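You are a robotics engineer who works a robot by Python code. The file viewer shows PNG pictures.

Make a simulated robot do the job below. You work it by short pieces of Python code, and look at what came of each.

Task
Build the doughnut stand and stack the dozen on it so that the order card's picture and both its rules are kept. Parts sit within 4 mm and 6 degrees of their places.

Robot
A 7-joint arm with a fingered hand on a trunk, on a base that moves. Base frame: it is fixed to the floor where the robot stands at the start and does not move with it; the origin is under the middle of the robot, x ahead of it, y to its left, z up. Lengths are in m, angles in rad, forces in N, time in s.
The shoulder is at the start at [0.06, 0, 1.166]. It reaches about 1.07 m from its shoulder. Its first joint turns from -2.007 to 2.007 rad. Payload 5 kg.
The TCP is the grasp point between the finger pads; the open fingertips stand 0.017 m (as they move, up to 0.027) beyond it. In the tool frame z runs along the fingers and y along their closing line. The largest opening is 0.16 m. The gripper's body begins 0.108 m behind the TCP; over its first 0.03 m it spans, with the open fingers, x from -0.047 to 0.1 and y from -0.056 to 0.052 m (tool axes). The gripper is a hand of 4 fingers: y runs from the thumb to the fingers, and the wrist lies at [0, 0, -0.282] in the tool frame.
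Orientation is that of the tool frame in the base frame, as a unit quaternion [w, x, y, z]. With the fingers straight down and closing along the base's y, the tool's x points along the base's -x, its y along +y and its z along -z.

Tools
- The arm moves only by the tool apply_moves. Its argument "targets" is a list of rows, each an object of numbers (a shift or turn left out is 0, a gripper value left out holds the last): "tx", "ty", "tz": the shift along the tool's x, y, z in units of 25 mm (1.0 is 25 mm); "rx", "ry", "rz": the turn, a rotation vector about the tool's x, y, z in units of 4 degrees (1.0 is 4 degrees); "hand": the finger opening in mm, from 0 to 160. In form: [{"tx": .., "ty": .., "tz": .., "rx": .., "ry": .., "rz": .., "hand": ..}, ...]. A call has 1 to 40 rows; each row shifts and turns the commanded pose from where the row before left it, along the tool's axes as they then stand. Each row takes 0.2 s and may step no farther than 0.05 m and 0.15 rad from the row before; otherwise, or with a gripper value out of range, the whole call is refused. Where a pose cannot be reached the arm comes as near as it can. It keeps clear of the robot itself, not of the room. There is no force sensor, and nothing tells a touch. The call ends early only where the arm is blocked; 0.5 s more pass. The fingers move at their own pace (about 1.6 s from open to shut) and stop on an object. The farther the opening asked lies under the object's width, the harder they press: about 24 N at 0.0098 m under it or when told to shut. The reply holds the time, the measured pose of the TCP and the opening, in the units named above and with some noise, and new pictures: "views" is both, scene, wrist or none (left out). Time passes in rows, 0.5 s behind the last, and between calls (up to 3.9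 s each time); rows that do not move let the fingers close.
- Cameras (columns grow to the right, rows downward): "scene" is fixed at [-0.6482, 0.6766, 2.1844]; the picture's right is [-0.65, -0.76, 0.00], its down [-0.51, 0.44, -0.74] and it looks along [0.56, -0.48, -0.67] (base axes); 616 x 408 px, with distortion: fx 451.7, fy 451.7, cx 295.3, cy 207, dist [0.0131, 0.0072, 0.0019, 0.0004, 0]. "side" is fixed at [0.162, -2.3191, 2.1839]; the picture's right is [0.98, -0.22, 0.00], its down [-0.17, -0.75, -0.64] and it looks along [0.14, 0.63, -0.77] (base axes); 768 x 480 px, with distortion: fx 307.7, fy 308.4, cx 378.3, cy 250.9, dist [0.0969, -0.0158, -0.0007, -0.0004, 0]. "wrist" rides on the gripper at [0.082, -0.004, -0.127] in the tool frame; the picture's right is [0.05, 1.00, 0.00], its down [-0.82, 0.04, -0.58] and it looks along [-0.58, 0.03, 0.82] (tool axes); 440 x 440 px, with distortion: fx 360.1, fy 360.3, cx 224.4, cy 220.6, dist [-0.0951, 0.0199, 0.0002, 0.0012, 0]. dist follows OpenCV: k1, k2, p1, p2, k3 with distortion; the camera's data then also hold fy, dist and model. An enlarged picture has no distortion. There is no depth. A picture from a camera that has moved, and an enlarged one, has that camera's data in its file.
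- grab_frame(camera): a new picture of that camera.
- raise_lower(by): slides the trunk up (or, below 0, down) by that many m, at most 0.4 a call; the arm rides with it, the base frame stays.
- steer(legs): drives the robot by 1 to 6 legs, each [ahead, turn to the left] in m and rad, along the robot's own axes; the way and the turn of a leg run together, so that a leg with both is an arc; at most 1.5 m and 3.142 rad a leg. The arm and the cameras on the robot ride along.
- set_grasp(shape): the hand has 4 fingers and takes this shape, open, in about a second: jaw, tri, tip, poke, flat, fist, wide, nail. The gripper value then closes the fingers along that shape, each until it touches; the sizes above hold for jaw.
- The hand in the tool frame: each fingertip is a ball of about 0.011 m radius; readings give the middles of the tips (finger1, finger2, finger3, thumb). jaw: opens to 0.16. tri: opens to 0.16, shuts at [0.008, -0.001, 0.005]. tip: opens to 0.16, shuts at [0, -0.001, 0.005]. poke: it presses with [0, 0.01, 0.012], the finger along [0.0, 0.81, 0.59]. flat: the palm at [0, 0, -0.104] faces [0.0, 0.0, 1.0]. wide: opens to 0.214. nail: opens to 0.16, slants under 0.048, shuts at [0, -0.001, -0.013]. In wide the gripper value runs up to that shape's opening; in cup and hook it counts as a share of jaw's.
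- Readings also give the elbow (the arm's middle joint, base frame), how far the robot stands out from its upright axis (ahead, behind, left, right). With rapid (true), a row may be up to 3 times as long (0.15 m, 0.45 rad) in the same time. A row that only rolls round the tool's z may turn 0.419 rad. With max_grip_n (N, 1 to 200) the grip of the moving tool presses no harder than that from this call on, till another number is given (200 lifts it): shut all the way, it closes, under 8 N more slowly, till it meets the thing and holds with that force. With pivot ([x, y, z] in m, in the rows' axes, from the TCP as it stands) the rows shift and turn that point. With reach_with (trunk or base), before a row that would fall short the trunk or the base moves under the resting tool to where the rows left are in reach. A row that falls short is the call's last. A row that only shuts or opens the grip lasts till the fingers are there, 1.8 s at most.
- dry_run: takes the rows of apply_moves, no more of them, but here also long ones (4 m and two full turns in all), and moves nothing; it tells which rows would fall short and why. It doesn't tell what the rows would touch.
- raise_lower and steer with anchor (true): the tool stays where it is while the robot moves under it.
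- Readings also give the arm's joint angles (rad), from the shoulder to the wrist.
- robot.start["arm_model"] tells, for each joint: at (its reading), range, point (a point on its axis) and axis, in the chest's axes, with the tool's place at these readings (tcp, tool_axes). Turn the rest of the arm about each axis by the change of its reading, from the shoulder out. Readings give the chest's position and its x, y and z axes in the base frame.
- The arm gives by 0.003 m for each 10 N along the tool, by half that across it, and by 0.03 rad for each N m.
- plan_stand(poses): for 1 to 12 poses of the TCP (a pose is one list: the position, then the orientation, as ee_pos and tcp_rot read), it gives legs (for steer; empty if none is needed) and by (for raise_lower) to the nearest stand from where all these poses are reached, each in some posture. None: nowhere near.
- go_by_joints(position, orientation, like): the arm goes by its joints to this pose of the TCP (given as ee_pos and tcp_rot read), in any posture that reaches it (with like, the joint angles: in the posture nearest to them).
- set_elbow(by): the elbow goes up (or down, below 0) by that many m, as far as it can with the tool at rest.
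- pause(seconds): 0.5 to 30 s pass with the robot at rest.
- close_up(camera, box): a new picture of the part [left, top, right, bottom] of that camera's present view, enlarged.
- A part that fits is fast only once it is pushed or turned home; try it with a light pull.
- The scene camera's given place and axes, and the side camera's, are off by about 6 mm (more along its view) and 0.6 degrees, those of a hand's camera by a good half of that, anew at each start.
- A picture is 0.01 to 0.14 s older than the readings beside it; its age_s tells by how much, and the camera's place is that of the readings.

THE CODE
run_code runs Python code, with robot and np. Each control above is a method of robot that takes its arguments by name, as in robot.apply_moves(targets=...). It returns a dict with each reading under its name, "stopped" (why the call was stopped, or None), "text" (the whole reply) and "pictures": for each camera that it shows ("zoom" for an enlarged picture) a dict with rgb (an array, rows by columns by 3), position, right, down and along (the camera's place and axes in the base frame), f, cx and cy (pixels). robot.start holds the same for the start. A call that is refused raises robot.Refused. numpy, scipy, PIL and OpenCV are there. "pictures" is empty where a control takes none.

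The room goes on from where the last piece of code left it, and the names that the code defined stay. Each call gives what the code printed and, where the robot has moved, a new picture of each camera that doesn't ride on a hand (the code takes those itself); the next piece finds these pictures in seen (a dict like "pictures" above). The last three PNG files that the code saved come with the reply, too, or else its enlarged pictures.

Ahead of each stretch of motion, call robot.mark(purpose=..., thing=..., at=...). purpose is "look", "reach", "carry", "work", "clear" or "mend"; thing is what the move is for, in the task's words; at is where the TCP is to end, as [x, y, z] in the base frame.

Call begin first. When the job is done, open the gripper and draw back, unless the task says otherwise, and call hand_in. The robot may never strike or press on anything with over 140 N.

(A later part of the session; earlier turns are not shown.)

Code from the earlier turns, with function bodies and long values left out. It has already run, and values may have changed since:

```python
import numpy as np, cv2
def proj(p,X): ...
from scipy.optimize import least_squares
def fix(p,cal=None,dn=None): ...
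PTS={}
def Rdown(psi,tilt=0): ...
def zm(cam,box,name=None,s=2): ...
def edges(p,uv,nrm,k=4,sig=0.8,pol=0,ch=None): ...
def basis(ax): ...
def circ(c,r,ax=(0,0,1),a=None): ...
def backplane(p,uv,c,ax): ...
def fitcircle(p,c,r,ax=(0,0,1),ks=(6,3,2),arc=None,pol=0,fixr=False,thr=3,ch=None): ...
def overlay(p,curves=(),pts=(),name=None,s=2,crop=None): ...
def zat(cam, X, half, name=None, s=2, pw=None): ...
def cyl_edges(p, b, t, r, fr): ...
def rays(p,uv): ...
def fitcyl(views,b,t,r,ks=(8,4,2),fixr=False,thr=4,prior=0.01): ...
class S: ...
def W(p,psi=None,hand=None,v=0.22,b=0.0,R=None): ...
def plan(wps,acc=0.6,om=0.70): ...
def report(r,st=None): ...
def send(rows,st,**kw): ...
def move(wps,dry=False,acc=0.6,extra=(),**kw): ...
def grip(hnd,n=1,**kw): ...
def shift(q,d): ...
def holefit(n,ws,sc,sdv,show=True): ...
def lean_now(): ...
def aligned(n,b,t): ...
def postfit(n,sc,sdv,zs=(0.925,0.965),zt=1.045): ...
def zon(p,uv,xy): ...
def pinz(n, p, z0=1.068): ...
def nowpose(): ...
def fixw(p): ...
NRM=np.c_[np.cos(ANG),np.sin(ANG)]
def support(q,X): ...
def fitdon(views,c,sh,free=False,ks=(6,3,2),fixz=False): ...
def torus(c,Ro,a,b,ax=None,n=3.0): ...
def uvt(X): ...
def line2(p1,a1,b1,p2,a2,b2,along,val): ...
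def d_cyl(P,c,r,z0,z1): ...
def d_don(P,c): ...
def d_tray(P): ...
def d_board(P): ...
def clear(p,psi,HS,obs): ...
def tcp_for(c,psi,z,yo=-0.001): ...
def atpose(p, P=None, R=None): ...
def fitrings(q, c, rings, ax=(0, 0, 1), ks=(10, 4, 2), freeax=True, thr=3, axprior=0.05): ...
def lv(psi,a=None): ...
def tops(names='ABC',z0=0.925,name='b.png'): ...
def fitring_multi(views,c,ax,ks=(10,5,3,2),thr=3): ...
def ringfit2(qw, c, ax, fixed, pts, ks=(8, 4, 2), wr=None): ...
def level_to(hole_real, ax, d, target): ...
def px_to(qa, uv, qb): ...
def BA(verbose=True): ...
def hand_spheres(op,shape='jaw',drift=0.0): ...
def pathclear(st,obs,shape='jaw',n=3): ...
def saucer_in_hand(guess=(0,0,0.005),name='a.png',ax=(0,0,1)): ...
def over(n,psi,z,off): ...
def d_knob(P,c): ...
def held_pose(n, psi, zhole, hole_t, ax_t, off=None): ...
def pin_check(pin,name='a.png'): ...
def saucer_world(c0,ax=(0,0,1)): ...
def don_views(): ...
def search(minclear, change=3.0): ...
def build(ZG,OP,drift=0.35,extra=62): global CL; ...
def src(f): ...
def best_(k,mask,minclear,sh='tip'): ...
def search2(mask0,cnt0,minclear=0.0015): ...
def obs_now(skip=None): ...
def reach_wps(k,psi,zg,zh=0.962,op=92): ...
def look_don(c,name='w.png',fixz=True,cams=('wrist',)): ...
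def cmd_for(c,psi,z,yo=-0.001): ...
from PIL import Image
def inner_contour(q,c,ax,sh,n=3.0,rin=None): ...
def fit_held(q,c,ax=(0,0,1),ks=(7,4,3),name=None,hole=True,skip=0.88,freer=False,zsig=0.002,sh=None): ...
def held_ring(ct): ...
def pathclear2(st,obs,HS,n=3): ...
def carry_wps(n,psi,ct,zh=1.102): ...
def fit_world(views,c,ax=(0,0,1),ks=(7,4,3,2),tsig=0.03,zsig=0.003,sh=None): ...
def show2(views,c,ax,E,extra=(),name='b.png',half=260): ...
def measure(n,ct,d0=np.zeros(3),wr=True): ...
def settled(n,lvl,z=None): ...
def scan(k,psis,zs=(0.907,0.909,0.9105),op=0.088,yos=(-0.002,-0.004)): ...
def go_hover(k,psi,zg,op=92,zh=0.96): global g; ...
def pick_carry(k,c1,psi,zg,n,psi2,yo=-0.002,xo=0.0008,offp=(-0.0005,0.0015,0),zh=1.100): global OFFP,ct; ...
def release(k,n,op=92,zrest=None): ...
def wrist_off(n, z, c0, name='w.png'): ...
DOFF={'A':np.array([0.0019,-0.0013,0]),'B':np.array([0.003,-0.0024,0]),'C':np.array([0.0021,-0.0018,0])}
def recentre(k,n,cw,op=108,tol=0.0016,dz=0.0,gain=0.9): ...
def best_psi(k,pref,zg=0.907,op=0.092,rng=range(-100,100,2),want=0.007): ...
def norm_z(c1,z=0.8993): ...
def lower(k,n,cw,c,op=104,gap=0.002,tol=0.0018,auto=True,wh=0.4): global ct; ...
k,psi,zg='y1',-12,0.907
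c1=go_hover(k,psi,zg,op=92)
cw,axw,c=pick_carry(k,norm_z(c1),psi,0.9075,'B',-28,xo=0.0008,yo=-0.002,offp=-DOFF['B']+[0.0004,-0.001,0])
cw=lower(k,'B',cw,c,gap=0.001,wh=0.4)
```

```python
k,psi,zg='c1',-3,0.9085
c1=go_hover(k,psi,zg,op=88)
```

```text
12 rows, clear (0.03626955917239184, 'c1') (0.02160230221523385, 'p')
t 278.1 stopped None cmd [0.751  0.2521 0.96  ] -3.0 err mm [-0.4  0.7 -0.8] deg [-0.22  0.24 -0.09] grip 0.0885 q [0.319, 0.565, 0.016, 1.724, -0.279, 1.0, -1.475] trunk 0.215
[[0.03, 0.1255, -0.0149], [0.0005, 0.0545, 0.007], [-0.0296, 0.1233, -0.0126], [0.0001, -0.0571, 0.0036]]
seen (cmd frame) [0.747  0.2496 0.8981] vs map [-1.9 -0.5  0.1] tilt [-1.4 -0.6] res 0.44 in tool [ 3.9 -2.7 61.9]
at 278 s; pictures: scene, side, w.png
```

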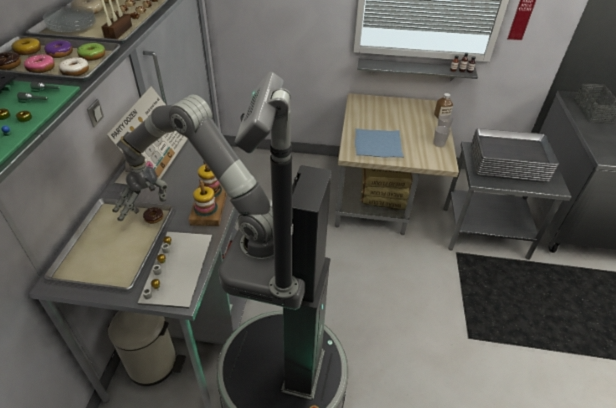

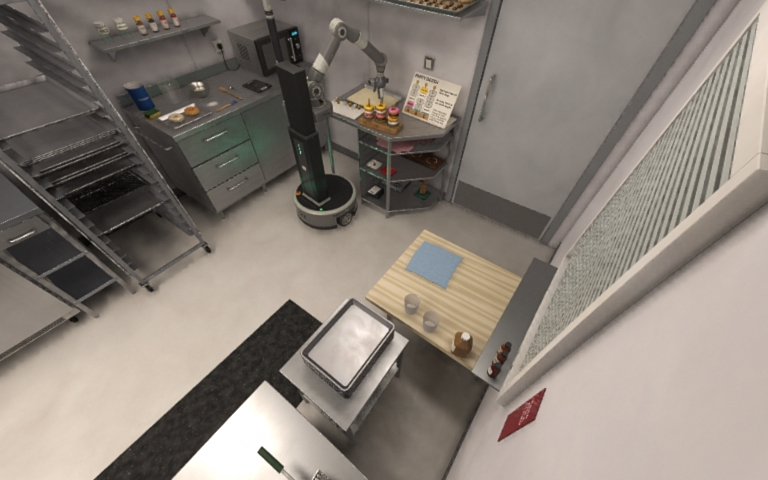

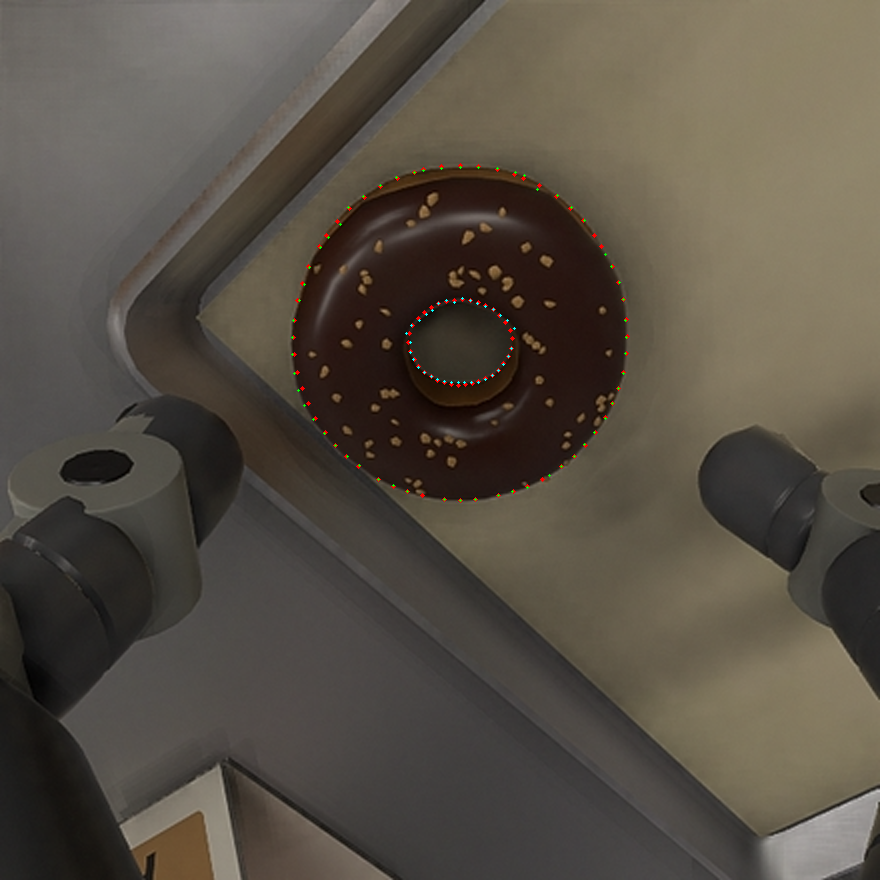

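```python
cw,axw,c=pick_carry(k,c1,psi,zg,'A',-18,xo=0.0012,yo=-0.0025,offp=-DOFF['A'])
```

```text
11 carry rows, clear (0.014, 'postA')
t 280.7 stopped None cmd [0.7484 0.2521 0.9085] -3.0 err mm [-1.2  0.3 -2.1] deg [-0.23  0.12 -0.09] grip 0.0719 q [0.321, 0.644, 0.019, 1.752, -0.246, 0.871, -1.431] trunk 0.215
[[0.0302, 0.1132, -0.0059], [0.0007, 0.0459, 0.0063], [-0.0304, 0.1117, -0.0044], [-0.0003, -0.0496, 0.0034]]
t 283.4 stopped None cmd [0.6196 0.0765 1.1015] -18.0 err mm [-1.1  1.3 -1.3] deg [0.13 0.1  0.05] grip 0.0903 q [0.503, 0.021, -0.131, 2.093, -0.326, 1.21, -1.616] trunk 0.215
[[0.0304, 0.0934, 0.0043], [0.0007, 0.0459, 0.0063], [-0.0302, 0.0939, 0.0055], [0.0001, -0.049, 0.0038]]
tool c [ 1.3 -0.8  8. ] ax deg [-1.3  1.2] 0.45
ring-hole mm [-0.4  2.3] z 1.0918 tilt [0.7 0.1] res 0.36 real-cmd [ 1.   0.5 -1.7]
at 283 s; pictures: scene, side, w.png, b.png
```

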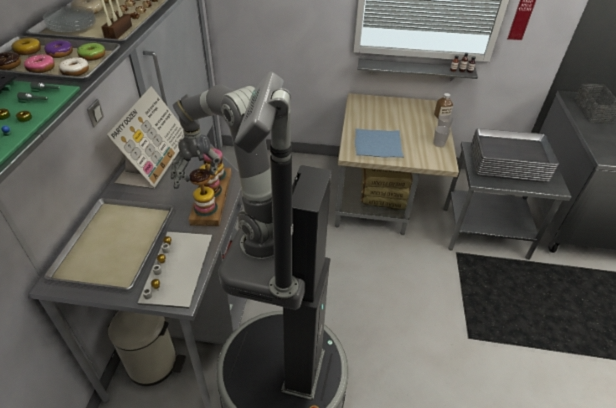

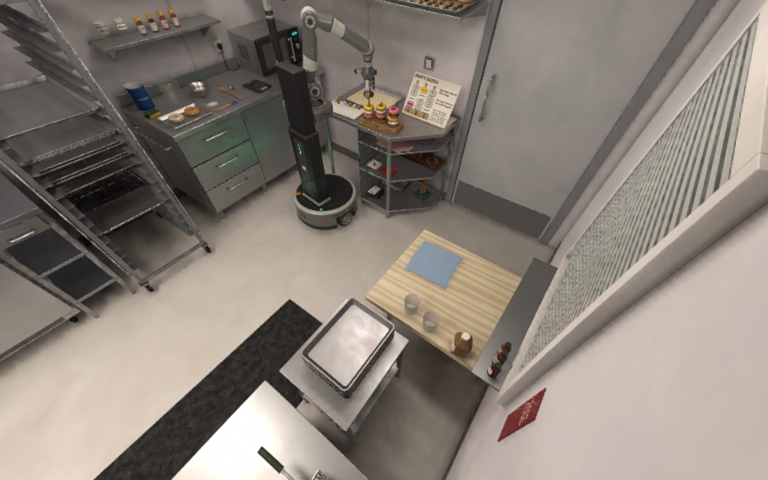

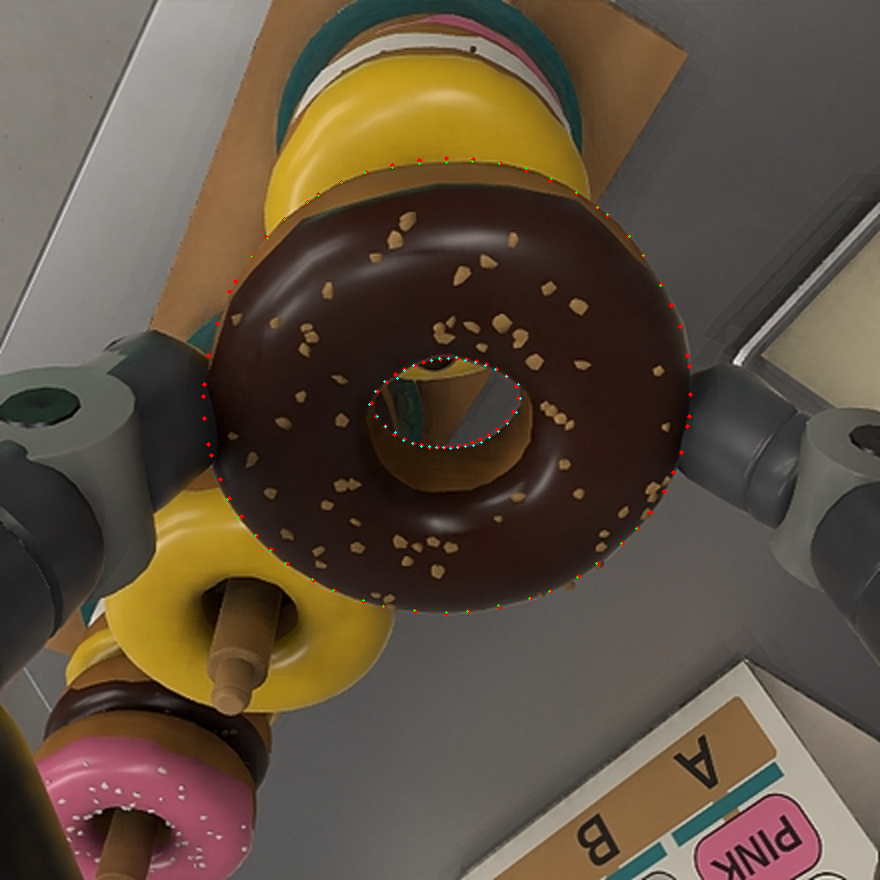

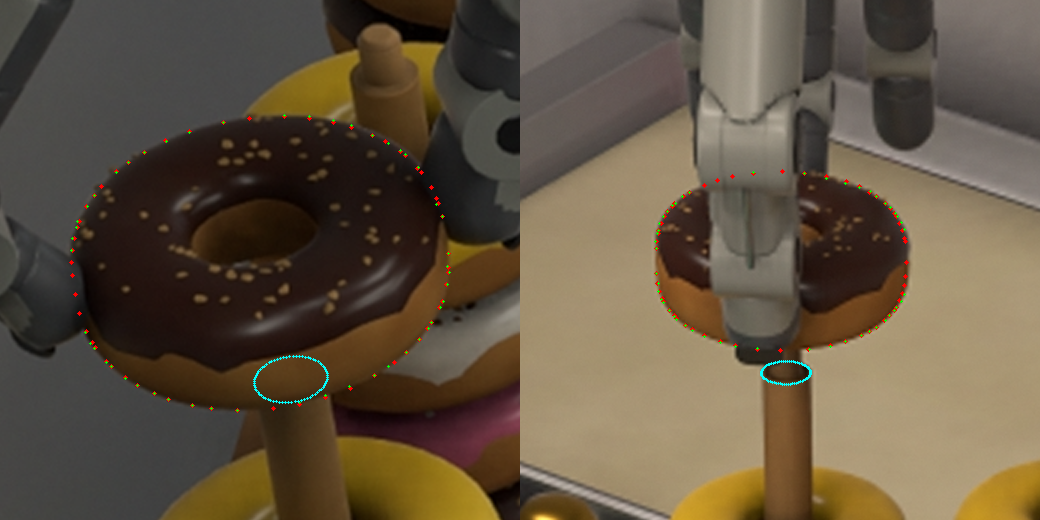

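```python
cw=lower(k,'A',cw,c,gap=0.0017,wh=0.5)
```

```text
t 284.8 stopped None cmd [0.6201 0.0747 1.0369] -18.0 err mm [ 0.2 -0.2 -0.7] deg [ 0.11 -0.02  0.05] grip 0.0901 q [0.51, 0.119, -0.138, 2.169, -0.244, 1.002, -1.576] trunk 0.215
ring-hole mm [ 1.9 -0.9] z 1.0275 tilt [0.9 1.6] res 0.45 real-cmd [ 2.8 -0.9 -1.4]
NOT released
at 285 s; pictures: scene, side, w0.png, b.png
```

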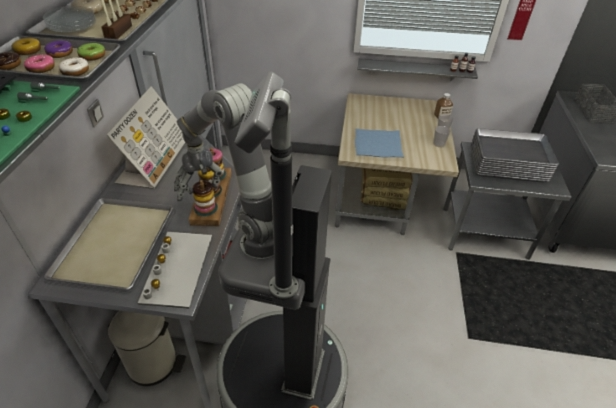

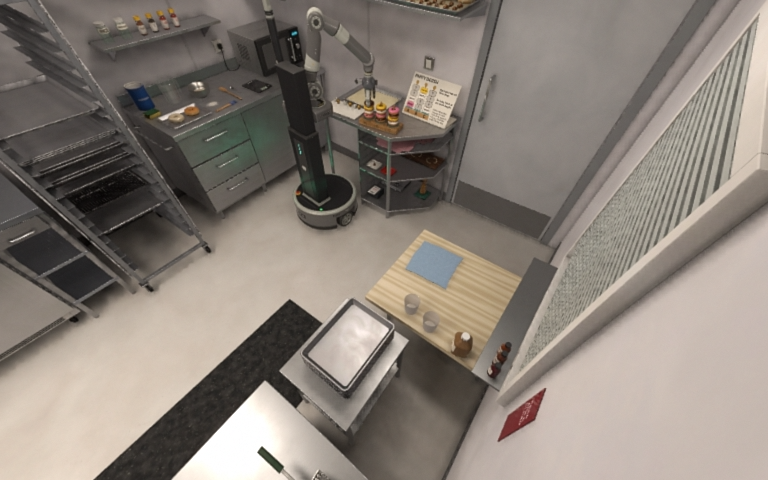

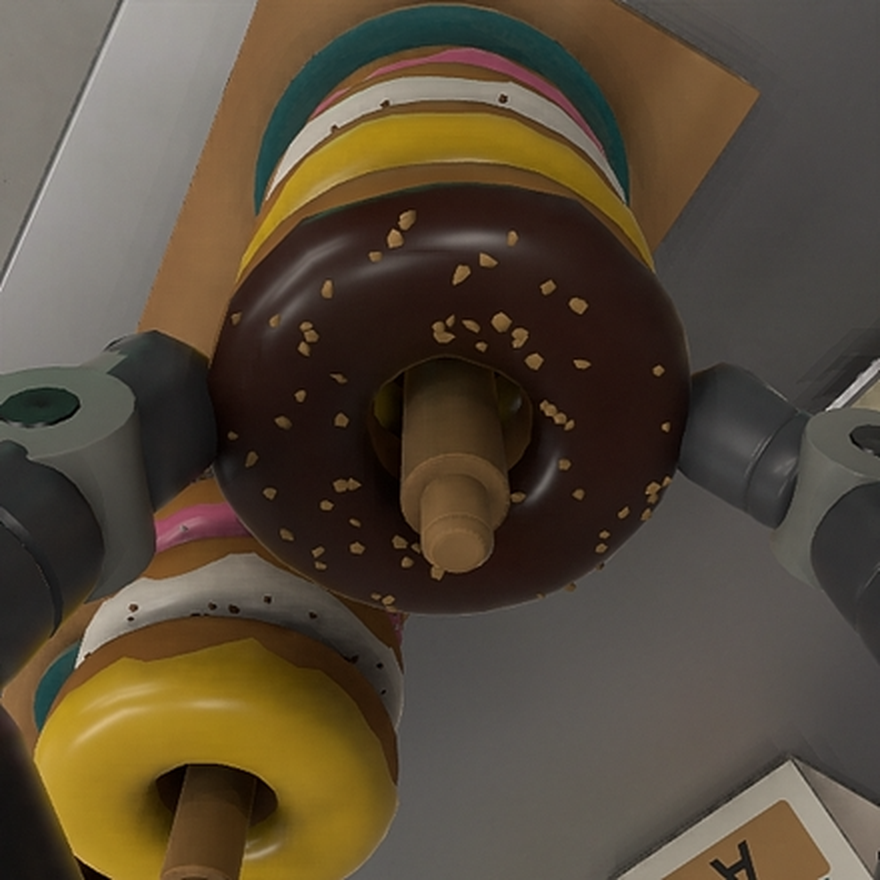

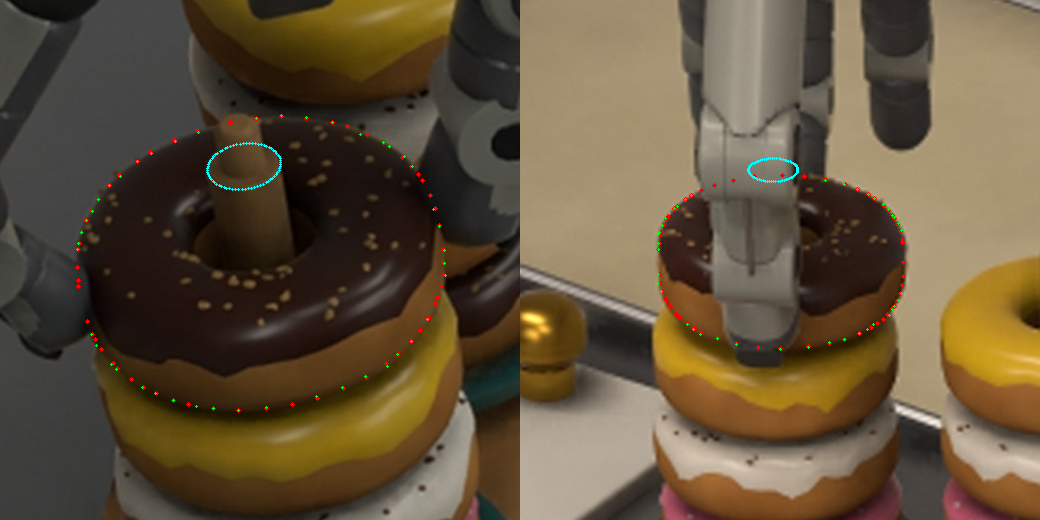

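```python
cw=recentre(k,'A',cw,op=104,dz=0.0,gain=0.6,tol=0.0022)
```

```text
t 285.2 stopped None cmd [0.6189 0.0752 1.0369] -18.0 err mm [-0.1 -0.2 -0.2] deg [ 0.11 -0.02  0.05] grip 0.0901 q [0.508, 0.113, -0.136, 2.173, -0.244, 1.002, -1.571] trunk 0.215
ring-hole mm [0.5 0.2] z 1.0272 tilt [0.3 1.1] res 0.42 real-cmd [ 2.5 -0.3 -1.7]
t 286.7 stopped None cmd [0.6189 0.0752 1.0369] -18.0 err mm [-0.1 -0.2 -0.5] deg [0.02 0.11 0.05] grip 0.1041 q [0.506, 0.113, -0.136, 2.173, -0.246, 1.002, -1.571] trunk 0.215
tips [[0.0301, 0.1229, -0.0146], [-0.0001, 0.062, 0.0075], [-0.0294, 0.124, -0.0135], [0.0005, -0.0637, 0.0041]]
settled A 4 mm [0.4 0.3] z 1.0269 tilt [0.5 0.4] res 0.41
at 287 s; pictures: scene, side, w0.png, w.png, b.png
```

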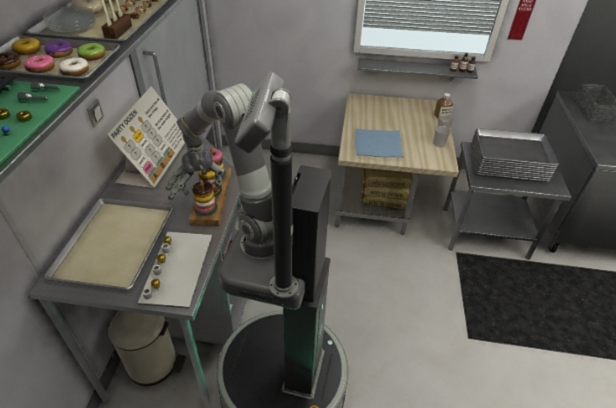

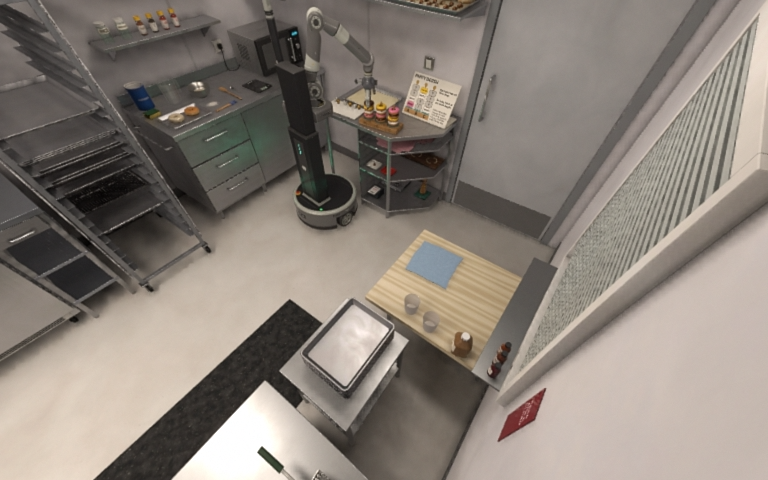

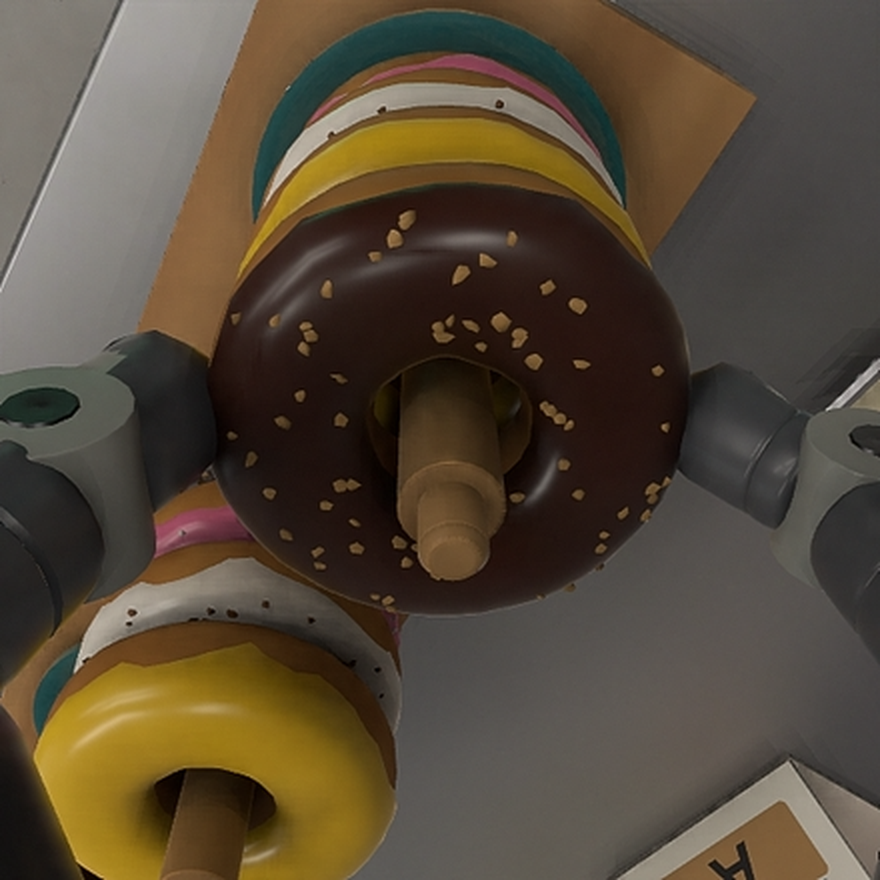

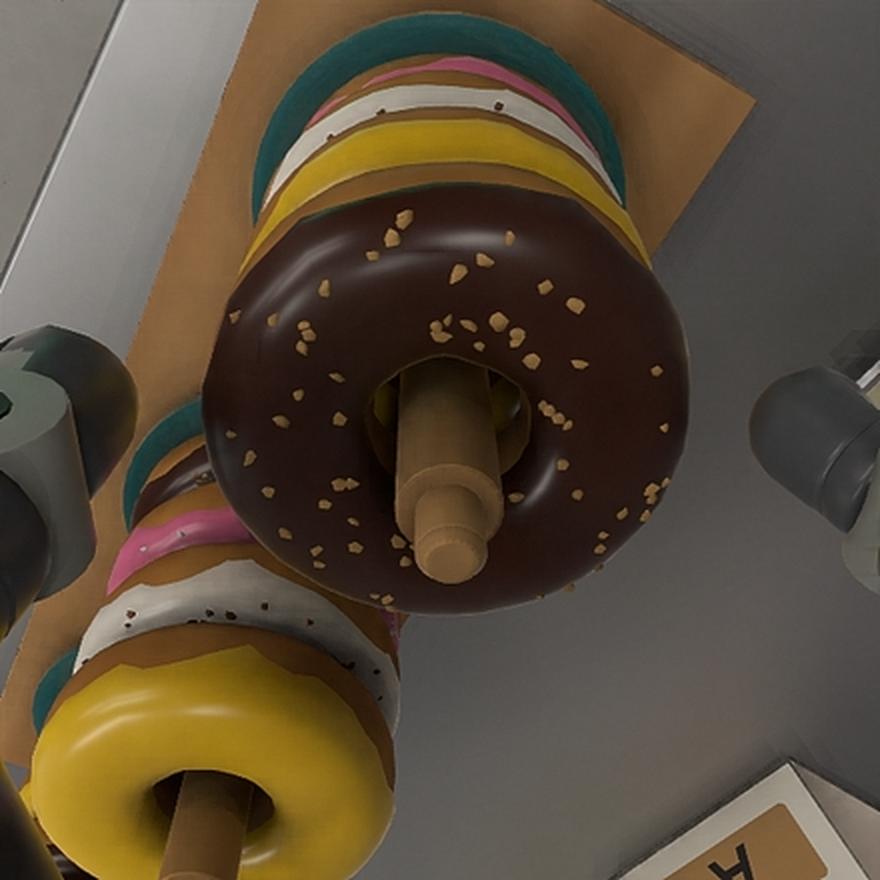

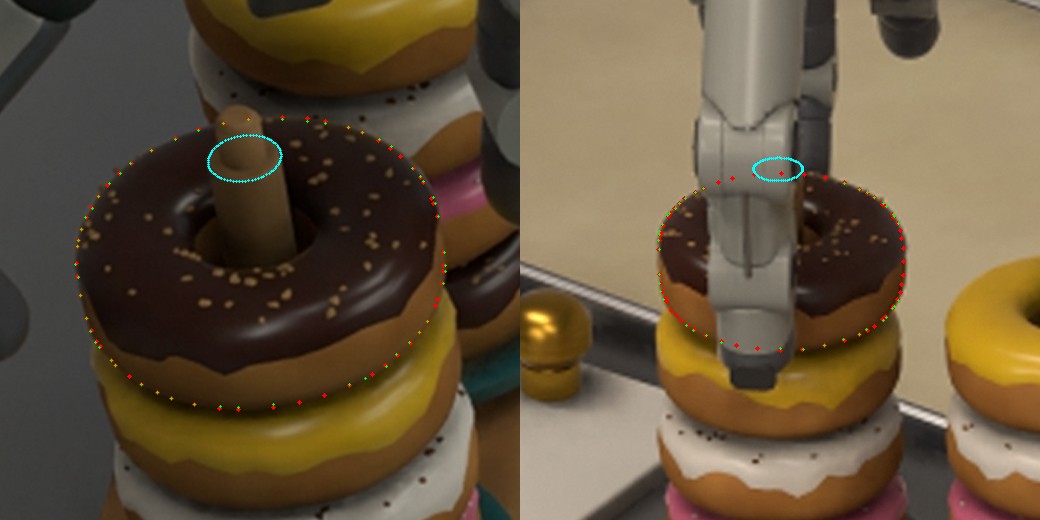

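```python
KN={'k1':np.array([0.4149,0.4103,0.912]),'k2':np.array([0.5072,0.3389,0.912]),'k3':np.array([0.5735,0.2774,0.912])}
ims=[]
for cam,hf,cr in (('scene',45,70),('side',22,70)):
    row=[]
    for k in KN:
        q=fix(zat(cam,KN[k],hf if cam=='scene' else 20)); u,v=proj(q,KN[k][None]-[0,0,0.004])[0]
        M=np.array([[3.4,0,240-3.4*u],[0,3.4,240-3.4*v]]) if cam=='side' else np.array([[4.5,0,240-4.5*u],[0,4.5,240-4.5*v]])
        row.append(cv2.warpAffine(q['rgb'],M,(480,480),flags=cv2.INTER_CUBIC))
    ims.append(np.hstack(row))
Image.fromarray(np.vstack(ims)).save('k.png')
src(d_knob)
print([ (r_['grip_width'],r_['fingertips']) for p_,R_,r_ in S.log if r_['grip_width']<0.03][:6])
```

```text
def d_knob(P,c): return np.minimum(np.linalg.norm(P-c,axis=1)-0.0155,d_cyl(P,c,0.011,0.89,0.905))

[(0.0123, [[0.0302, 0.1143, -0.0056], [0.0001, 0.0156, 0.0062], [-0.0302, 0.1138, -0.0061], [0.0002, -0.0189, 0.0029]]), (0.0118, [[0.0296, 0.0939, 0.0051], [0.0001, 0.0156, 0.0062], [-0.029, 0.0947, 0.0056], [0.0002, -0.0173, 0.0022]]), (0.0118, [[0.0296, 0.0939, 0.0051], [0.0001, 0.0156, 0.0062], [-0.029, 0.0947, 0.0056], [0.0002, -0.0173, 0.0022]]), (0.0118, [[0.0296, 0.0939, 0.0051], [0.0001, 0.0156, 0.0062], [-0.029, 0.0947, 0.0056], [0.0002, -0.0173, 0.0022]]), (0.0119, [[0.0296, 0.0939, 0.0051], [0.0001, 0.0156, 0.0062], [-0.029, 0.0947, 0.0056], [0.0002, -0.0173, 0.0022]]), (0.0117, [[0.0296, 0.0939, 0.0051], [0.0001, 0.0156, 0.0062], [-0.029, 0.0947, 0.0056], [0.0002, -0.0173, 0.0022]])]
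at 287 s; pictures: k.png
```

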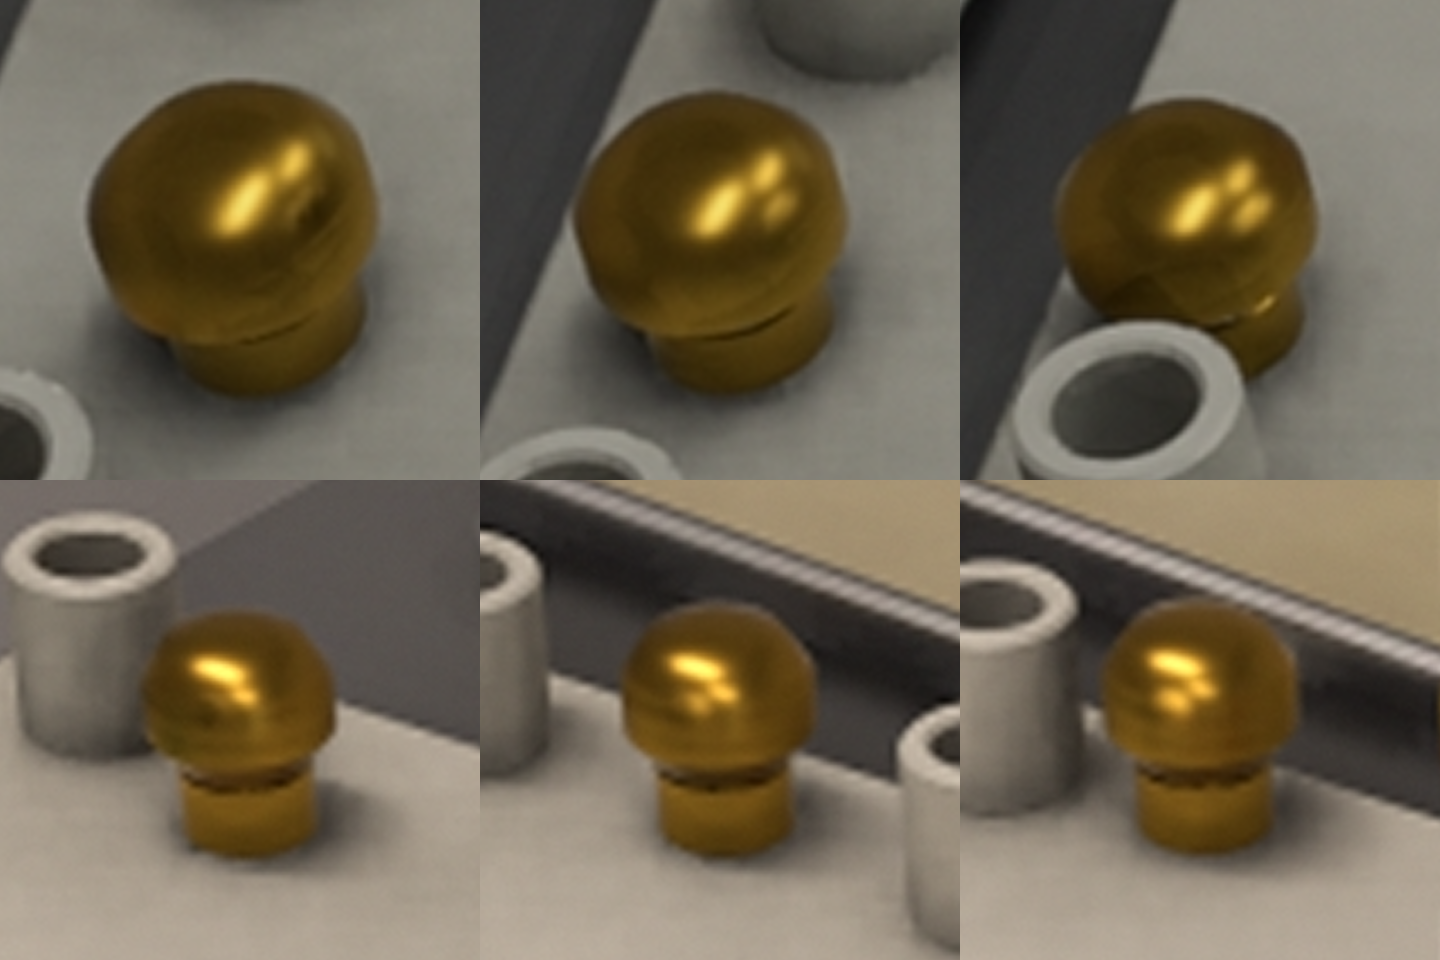

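```python
TH2=np.linspace(0,2*np.pi,72,endpoint=False)
def lathe(prof,base,ax=(0,0,1)):
    prof=np.array(prof); X=np.stack([np.outer(prof[:,0],np.cos(TH2)),np.outer(prof[:,0],np.sin(TH2)),np.outer(prof[:,1],np.ones_like(TH2))],-1).reshape(-1,3)
    return X@np.array(basis(ax))+base
# shape: foot radius, foot height, head: r/z of lower edge, widest, shoulder, cap, top
KS0=np.array([0.0105,0.013, 0.0135,0.0175, 0.015,0.024, 0.0125,0.031, 0.007,0.0355,0.037])
def kparts(s): return [(s[2],s[3]),(s[4],s[5]),(s[6],s[7]),(s[8],s[9]),(0.0005,s[10])],[(s[0],0),(s[0],s[1])]
def kedges(q,b,ax,s,k,mh=None,mf=None,thr=3):
    H,F=kparts(s); dn=proj(q,np.array([b-0.01*np.array(ax)]))[0]-proj(q,np.array([b]))[0]; dn/=np.linalg.norm(dn); cd=NRM@dn
    e,st=edges(q,support(q,lathe(H,b,ax)),NRM,k,ch=[0.7,0.3,-1.0],pol=-1); ok=(st>thr)&(cd<0.88)
    e2,st2=edges(q,support(q,lathe(F,b,ax)),NRM,k,ch=[0.7,0.3,-1.0],pol=-1); ok2=(st2>thr)&(cd>0.05)
    if mh is not None: ok&=mh
    if mf is not None: ok2&=mf
    return (q,e,ok,e2,ok2)
def kres(E,b,ax,s):
    H,F=kparts(s); XH,XF=lathe(H,b,ax),lathe(F,b,ax)
    return np.concatenate([np.r_[((e-support(q,XH))*NRM).sum(1)[ok],((e2-support(q,XF))*NRM).sum(1)[ok2]] for q,e,ok,e2,ok2 in E])
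def kshow(E,b,ax,s,half=230,px=0.062,extra=()):
    out=[]
    for q,e,ok,e2,ok2 in E:
        c=b+0.017*np.array(ax); u,v=proj(q,c[None])[0]; sc=2*half/(px*q['f']/np.linalg.norm(c-q['position']))
        im=cv2.warpAffine(q['rgb'],np.array([[sc,0,half-sc*u],[0,sc,half-sc*v]]),(2*half,2*half),flags=cv2.INTER_CUBIC); H,F=kparts(s)
        for pts,col in [(support(q,lathe(H,b,ax)),(255,0,0)),(support(q,lathe(F,b,ax)),(255,0,255)),(e[ok],(0,255,0)),(e2[ok2],(0,255,0))]+[(proj(q,x_),(0,255,255)) for x_ in extra]:
            for a_,b_ in pts: cv2.circle(im,(int(round(half+sc*(a_-u))),int(round(half+sc*(b_-v)))),1,col,-1)
        out.append(im)
    return np.hstack(out)
KV={k:[fix(zat('scene',KN[k],45)),fix(zat('side',KN[k],20))] for k in KN}
x=np.r_[np.concatenate([KN[k][:2] for k in KN]),0.890,KS0]; Z=np.array([0,0,1.])
for kk in (7,5,3,3):
    EE={k:[kedges(q,np.r_[x[2*i:2*i+2],x[6]],Z,x[7:],kk) for q in KV[k]] for i,k in enumerate(KN)}
    f=lambda x:np.concatenate([kres(EE[k],np.r_[x[2*i:2*i+2],x[6]],Z,x[7:]) for i,k in enumerate(KN)]+[(x[7:]-KS0)/0.004])
    so=least_squares(f,x,loss='cauchy',f_scale=0.5,x_scale=1e-3); x=so.x
KS=x[7:].copy(); KB={k:np.r_[x[2*i:2*i+2],x[6]] for i,k in enumerate(KN)}
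print(KB,np.round(KS*1e3,1),np.median(np.abs(so.fun)))
Image.fromarray(np.vstack([kshow(EE[k],KB[k],Z,KS,half=200) for k in KN])).save('k.png')
```

```text
{'k1': array([0.4151, 0.4098, 0.8914]), 'k2': array([0.5073, 0.3391, 0.8914]), 'k3': array([0.5739, 0.2782, 0.8914])} [10.2 13.  14.8 15.9 15.1 23.8 12.8 28.2  6.8 31.4 34.4] 0.2564557625460341
at 287 s; pictures: k.png
```

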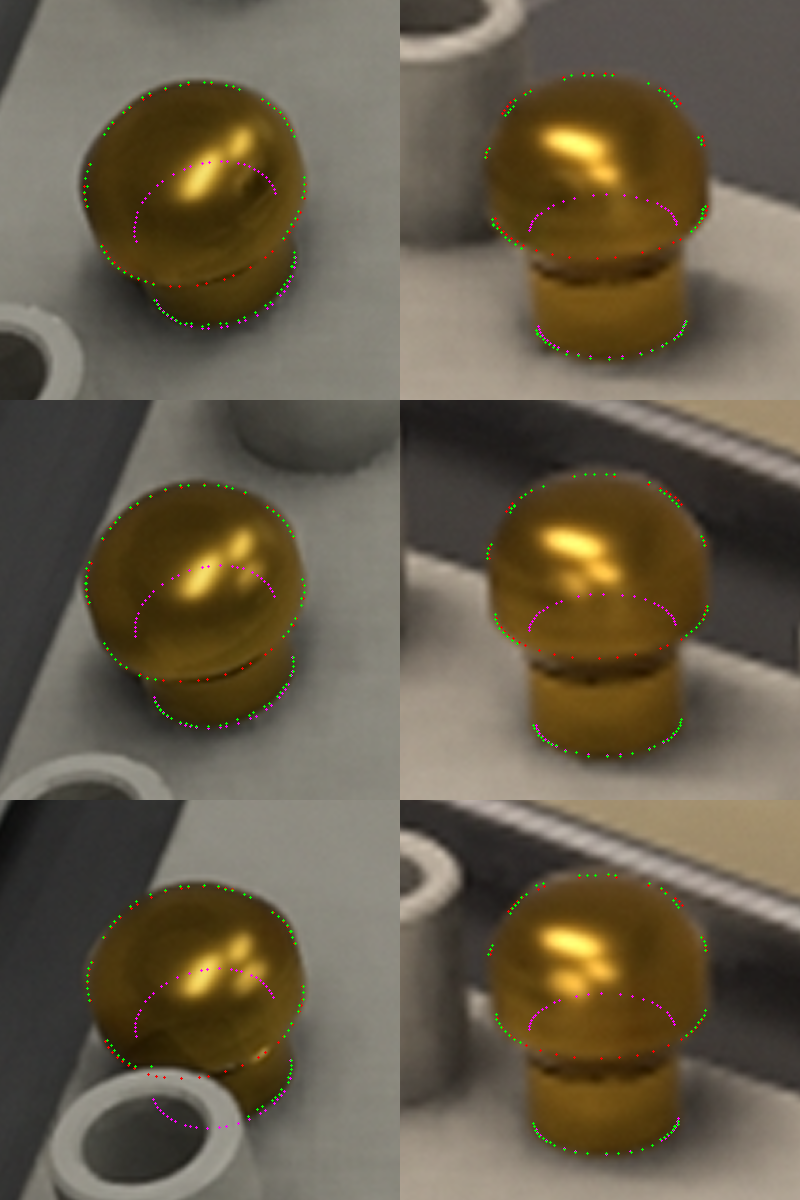

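```python
KON={}   # knobs already on posts
def obs_k(skip=None):
    o=obs_now()
    for k in list(KON)+[skip]: o.pop(k,None)
    for k,n in KON.items(): o['knob'+n]=(lambda c:lambda P:np.linalg.norm(P-c,axis=1)-0.018)(np.r_[PTS[n][:2],1.078])
    return o
PSK=-41
for k in KN:
    p=cmd_for(KB[k],PSK,0.917,-0.001); print(k,clear(p,PSK,hand_spheres(0.046,'tip'),obs_k(k)),clear(p,PSK,hand_spheres(0.028,'tip',1.0),obs_k(k)))
def knob_reach(k,ztop=1.125,hold=None):
    g=cmd_for(KB[k]+[0.0005,0.0005,0],PSK,0.917,-0.001); top=np.r_[S.p[:2],ztop]; d=g[:2]-top[:2]; L=np.linalg.norm(d)
    return g,[W(top,hand=hold,v=0.2,b=0.03,R=[0,0,0]),W(np.r_[g[:2]-d/L*0.02,1.085],psi=PSK,hand=46,b=0.07),W(np.r_[g[:2],0.962],v=0.2)]
k='k3'; g,wps=knob_reach(k); rows,st=plan(wps)
o=obs_k(); o.pop('c1'); o.pop('y2'); print(len(rows),pathclear(st,o,'tip'),[round(s[3]) for s in st])
```

```text
k1 (0.015064652282894164, 'tray') (-0.0024442517441370954, 'tray')
k2 (0.0068925249556514336, 'tray') (0.00930306587526686, 'tray')
k3 (0.00018340149330074544, 'tray') (0.004100205524927033, 'tray')
11 (0.02809096631379747, 'k3') [104, 104, 104, 88, 75, 63, 52, 46, 46, 46, 46]
at 287 s; pictures: none, as the robot has not moved
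```

```python
for k in KN:
    out=[]
    for psi in range(-85,10,6):
        p=cmd_for(KB[k],psi,0.9175,-0.001); a=clear(p,psi,hand_spheres(0.042,'tip'),obs_k(k)); b=clear(p,psi,hand_spheres(0.028,'tip',0.6),obs_k(k))
        out.append(f"{psi}:{a[0]*1e3:.1f}{a[1][:2]}/{b[0]*1e3:.1f}{b[1][:2]}")
    print(k,' '.join(out))
```

```text
k1 -85:13.1cu/7.3tr -79:13.8tr/3.1tr -73:16.4tr/2.7tr -67:20.4tr/3.2tr -61:24.1tr/5.7tr -55:16.3tr/6.2tr -49:13.5tr/2.7tr -43:14.2tr/3.3tr -37:16.2cu/9.1tr -31:12.8cu/12.0cu -25:9.4cu/8.2tr -19:5.7cu/2.9tr -13:1.8cu/1.3cu -7:-2.4cu/-2.5cu -1:-6.8cu/-6.3cu 5:-10.8cu/-9.7cu
k2 -85:12.9cu/3.3tr -79:11.3tr/7.8tr -73:9.9tr/11.6tr -67:8.8tr/10.6tr -61:8.1tr/10.0tr -55:7.7tr/9.6tr -49:7.6tr/9.5tr -43:7.8tr/9.6tr -37:8.2tr/10.0tr -31:8.9tr/10.7tr -25:10.0tr/11.8tr -19:11.5tr/7.2tr -13:13.3tr/3.1tr -7:14.3tr/2.7tr -1:10.9cu/5.3tr 5:7.3cu/7.2cu
k3 -85:1.0cu/-0.1cu -79:4.4cu/2.9cu -73:3.5tr/5.8cu -67:2.7tr/5.1tr -61:1.9tr/4.7tr -55:1.5tr/4.4tr -49:1.4tr/4.3tr -43:1.6tr/4.4tr -37:2.0tr/4.7tr -31:2.8tr/5.2tr -25:3.6tr/5.9tr -19:4.7tr/6.9tr -13:6.2tr/8.3tr -7:8.2tr/3.4tr -1:6.1cu/2.7tr 5:2.8cu/1.9cu
at 287 s; pictures: none, as the robot has not moved
```

```python
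def knob_hover(k,psi,op=42,hold=None,ztop=1.125):
    g=cmd_for(KB[k]+[0.0005,0.0005,0],psi,0.9175,-0.001); top=np.r_[S.p[:2],ztop]; d=g[:2]-top[:2]; L=np.linalg.norm(d)
    wps=[W(top,hand=hold,v=0.2,b=0.025,R=[0,0,0]),W(np.r_[g[:2]-d/L*0.02,1.085],psi=psi,hand=op,b=0.07),W(np.r_[g[:2],0.955],v=0.2)]
    rows,st=plan(wps); S0=(S.p,S.R); S.p,S.R=st[1][0],st[1][1]; cl=pathclear(st[2:],obs_k(),'tip'); S.p,S.R=S0; print(len(rows),cl); assert cl[0]>0.006
    robot.mark(purpose='reach',thing='knob',at=[float(x) for x in g]); r=move(wps); print(r['fingertips'])
    return knob_look(KB[k])
def kfit(views,b,ax=(0,0,1),ks=(8,5,3),zsig=0.0003,tsig=1e-4,mh=None,mf=None,s=None):
    s=KS if s is None else s
    x=np.r_[b,ax[0]/ax[2],ax[1]/ax[2]]; x0=x.copy(); A=lambda x:np.array([x[3],x[4],1.])/np.sqrt(1+x[3]**2+x[4]**2)
    for kk in ks:
        E=[kedges(q,x[:3],A(x),s,kk,None if mh is None else mh[i],None if mf is None else mf[i]) for i,q in enumerate(views)]
        def f(x):
            r_=kres(E,x[:3],A(x),s); r_=np.sign(r_)*0.6*np.sqrt(np.log1p((r_/0.6)**2))
            return np.r_[r_,(x[2]-x0[2])/zsig*0.5,(x[3:]-x0[3:])/tsig*0.5]
        so=least_squares(f,x,x_scale=[1e-3]*3+[0.02]*2); x=so.x
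    return x[:3],A(x),E,float(np.median(np.abs(kres(E,x[:3],A(x),s))))
KBOX=[150,100,300,250]
def knob_look(b0):
    global pwk
    pwk=atpose(zm('wrist',[120,60,320,260]))
    b,ax,E,res=kfit([pwk],b0,ks=(18,10,5,3),zsig=0.0001)
    print('knob base (cmd frame)',b,'vs map',np.round((b-b0)*1e3,1),'tool',np.round(S.R.T@(b-S.p)*1e3,1),'res',round(res,2))
    Image.fromarray(np.hstack([cv2.resize(pwk['rgb'],(600,600),interpolation=cv2.INTER_CUBIC),kshow(E,b,ax,KS,half=300)])).save('k.png'); return b
k,psi='k3',-12
b1=knob_hover(k,psi)
```

```text
11 (0.02137989644653729, 'k3')
t 289.4 stopped None cmd [0.5746 0.2797 0.955 ] -12.0 err mm [-0.9 -0.4  0.5] deg [-0.13 -0.1  -0.06] grip 0.041 q [0.206, 0.269, 0.099, 2.231, -0.241, 0.745, -1.016] trunk 0.215
[[0.0295, 0.1243, -0.0144], [-0.0005, 0.0315, 0.0057], [-0.0294, 0.124, -0.0135], [-0.0006, -0.0338, 0.0038]]
knob base (cmd frame) [0.5723 0.2784 0.8915] vs map [-1.5  0.1  0.1] tool [ 1.9 -1.8 63.5] res 0.47
at 289 s; pictures: scene, side, k.png
```

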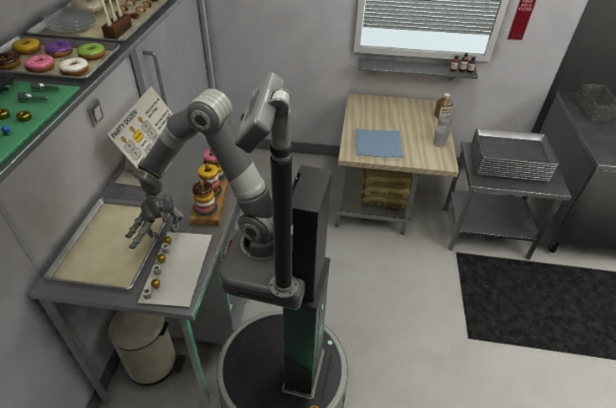

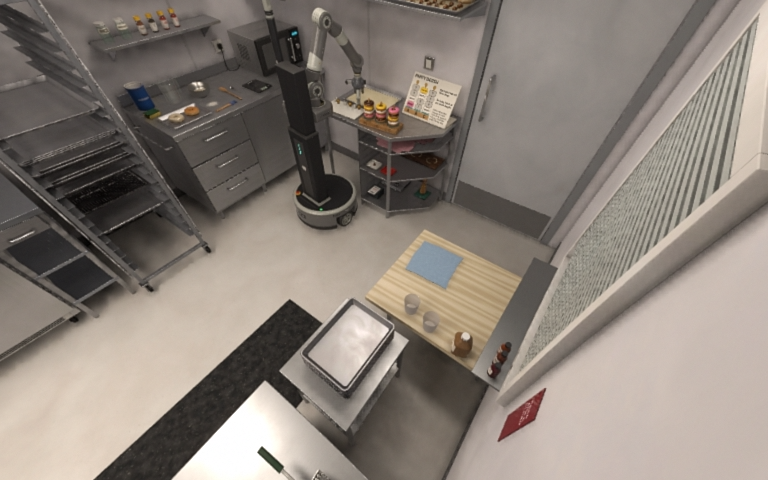

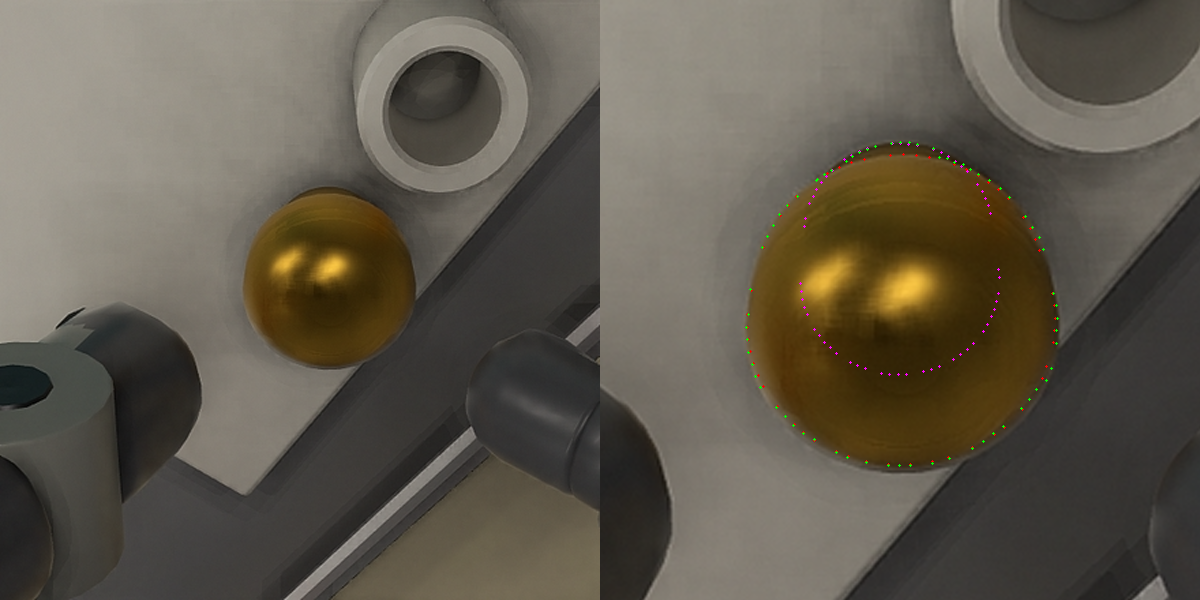

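```python
def knob_pick_carry(k,b1,psi,n,psi2,xo=0.001,yo=-0.0015,zg=0.9175,zh=1.104,off=None,force=200):
    global bt
    g=cmd_for(b1-Rdown(psi)[:,0]*xo,psi,zg,yo); bt=np.array([0.0,-0.0012,zg-0.8914])
    rows1,st1=plan([W(np.r_[g[:2],0.938],v=0.10,b=0.008),W(g,v=0.06)])
    S0=(S.p,S.R,S.psi,S.h); S.p,S.R,S.psi,S.h=st1[-1][:3]+(0,)
    tgt=np.r_[(PTS[n]-off-Rdown(psi2)@bt)[:2],zh]; d=tgt[:2]-S.p[:2]; L=np.linalg.norm(d); u=d/L; d2=min(0.22,L*0.55)
    wps=[W(np.r_[S.p[:2],0.99],v=0.18,b=0.03),W(np.r_[tgt[:2]-u*d2,1.128],psi=psi2+(psi-psi2)*d2/L*0.8,b=0.07),W(np.r_[tgt[:2]-u*0.01,1.124],psi=psi2,b=0.018,v=0.2),W(tgt,v=0.08)]
    rows2,st2=plan(wps,0.5)
    S.p,S.R=st2[1][0],st2[1][1]; o=obs_k(k); HS=np.r_[hand_spheres(0.028,'tip',1.0),[[0,0,0.005,0.016],[0,0,bt[2]-0.009,0.011]]]
    cl=pathclear2(st2[2:],o,HS); o.pop('post'+n); cl2=pathclear2(st2[2:],o,HS); S.p,S.R,S.psi,S.h=S0
    dr=robot.dry_run(targets=rows1+rows2); print(len(rows2),'carry rows, clear',cl,cl2); assert 'every row is in reach' in dr['text'],dr['text']; assert cl[0]>0.004 and cl2[0]>0.012
    r=send(rows1+[{'hand':0.0}],st1+[st1[-1][:3]+(0,)],max_grip_n=force); print(r['fingertips'])
    tips=np.array(r['fingertips']); w=tips[1,1]-tips[3,1]-0.024; assert 0.02<w<0.034,'odd grip %f'%w
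    robot.mark(purpose='carry',thing='knob',at=[float(x) for x in np.r_[tgt[:2],1.093]])
    r=send(rows2,st2); print(r['fingertips'])
knob_pick_carry(k,b1,psi,'C',-70,off=np.array([0.001,-0.0007,0]))
def kviews(n):
    c=np.r_[PTS[n][:2],1.075]
    return atpose(zm('wrist',[150,120,300,270])),fix(zat('scene',c,45)),fix(zat('side',c,20))
def crop(q,c,px=0.08,half=300,extra=()):
    u,v=proj(q,np.array(c)[None])[0]; sc=2*half/(px*q['f']/np.linalg.norm(c-q['position']))
    im=cv2.warpAffine(q['rgb'],np.array([[sc,0,half-sc*u],[0,sc,half-sc*v]]),(2*half,2*half),flags=cv2.INTER_CUBIC)
    for x_ in extra:
        for a_,b_ in proj(q,x_): cv2.circle(im,(int(round(half+sc*(a_-u))),int(round(half+sc*(b_-v)))),1,(0,255,255),-1)
    return im
qw,qs,qd=kviews('C'); c=np.r_[PTS['C'][:2],1.08]
Image.fromarray(np.hstack([cv2.resize(qw['rgb'],(600,600),interpolation=cv2.INTER_CUBIC),crop(qs,c),crop(qd,c)])).save('k.png')
```

```text
15 carry rows, clear (0.0069, 'postC') (0.0327, 'cup3')
t 292.1 stopped None cmd [0.5736 0.2796 0.9175] -12.0 err mm [-1.4 -0.5  0.1] deg [-0.13 -0.1  -0.06] grip 0.0259 q [0.199, 0.353, 0.093, 2.248, -0.225, 0.627, -0.969] trunk 0.215
[[0.03, 0.1117, -0.0041], [0.0001, 0.0229, 0.0057], [-0.031, 0.1103, -0.0042], [0.0003, -0.0238, 0.0029]]
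t 295.5 stopped None cmd [ 0.7817 -0.0734  1.104 ] -70.0 err mm [ 1.2  1.9 -1. ] deg [ 0.03 -0.16  0.11] grip 0.0259 q [0.684, 0.478, -0.276, 1.482, -0.267, 1.417, -1.124] trunk 0.215
[[0.0305, 0.0977, 0.0037], [0.0001, 0.0229, 0.0057], [-0.0295, 0.0945, 0.0038], [0.0003, -0.0238, 0.0029]]
at 296 s; pictures: scene, side, k.png
```

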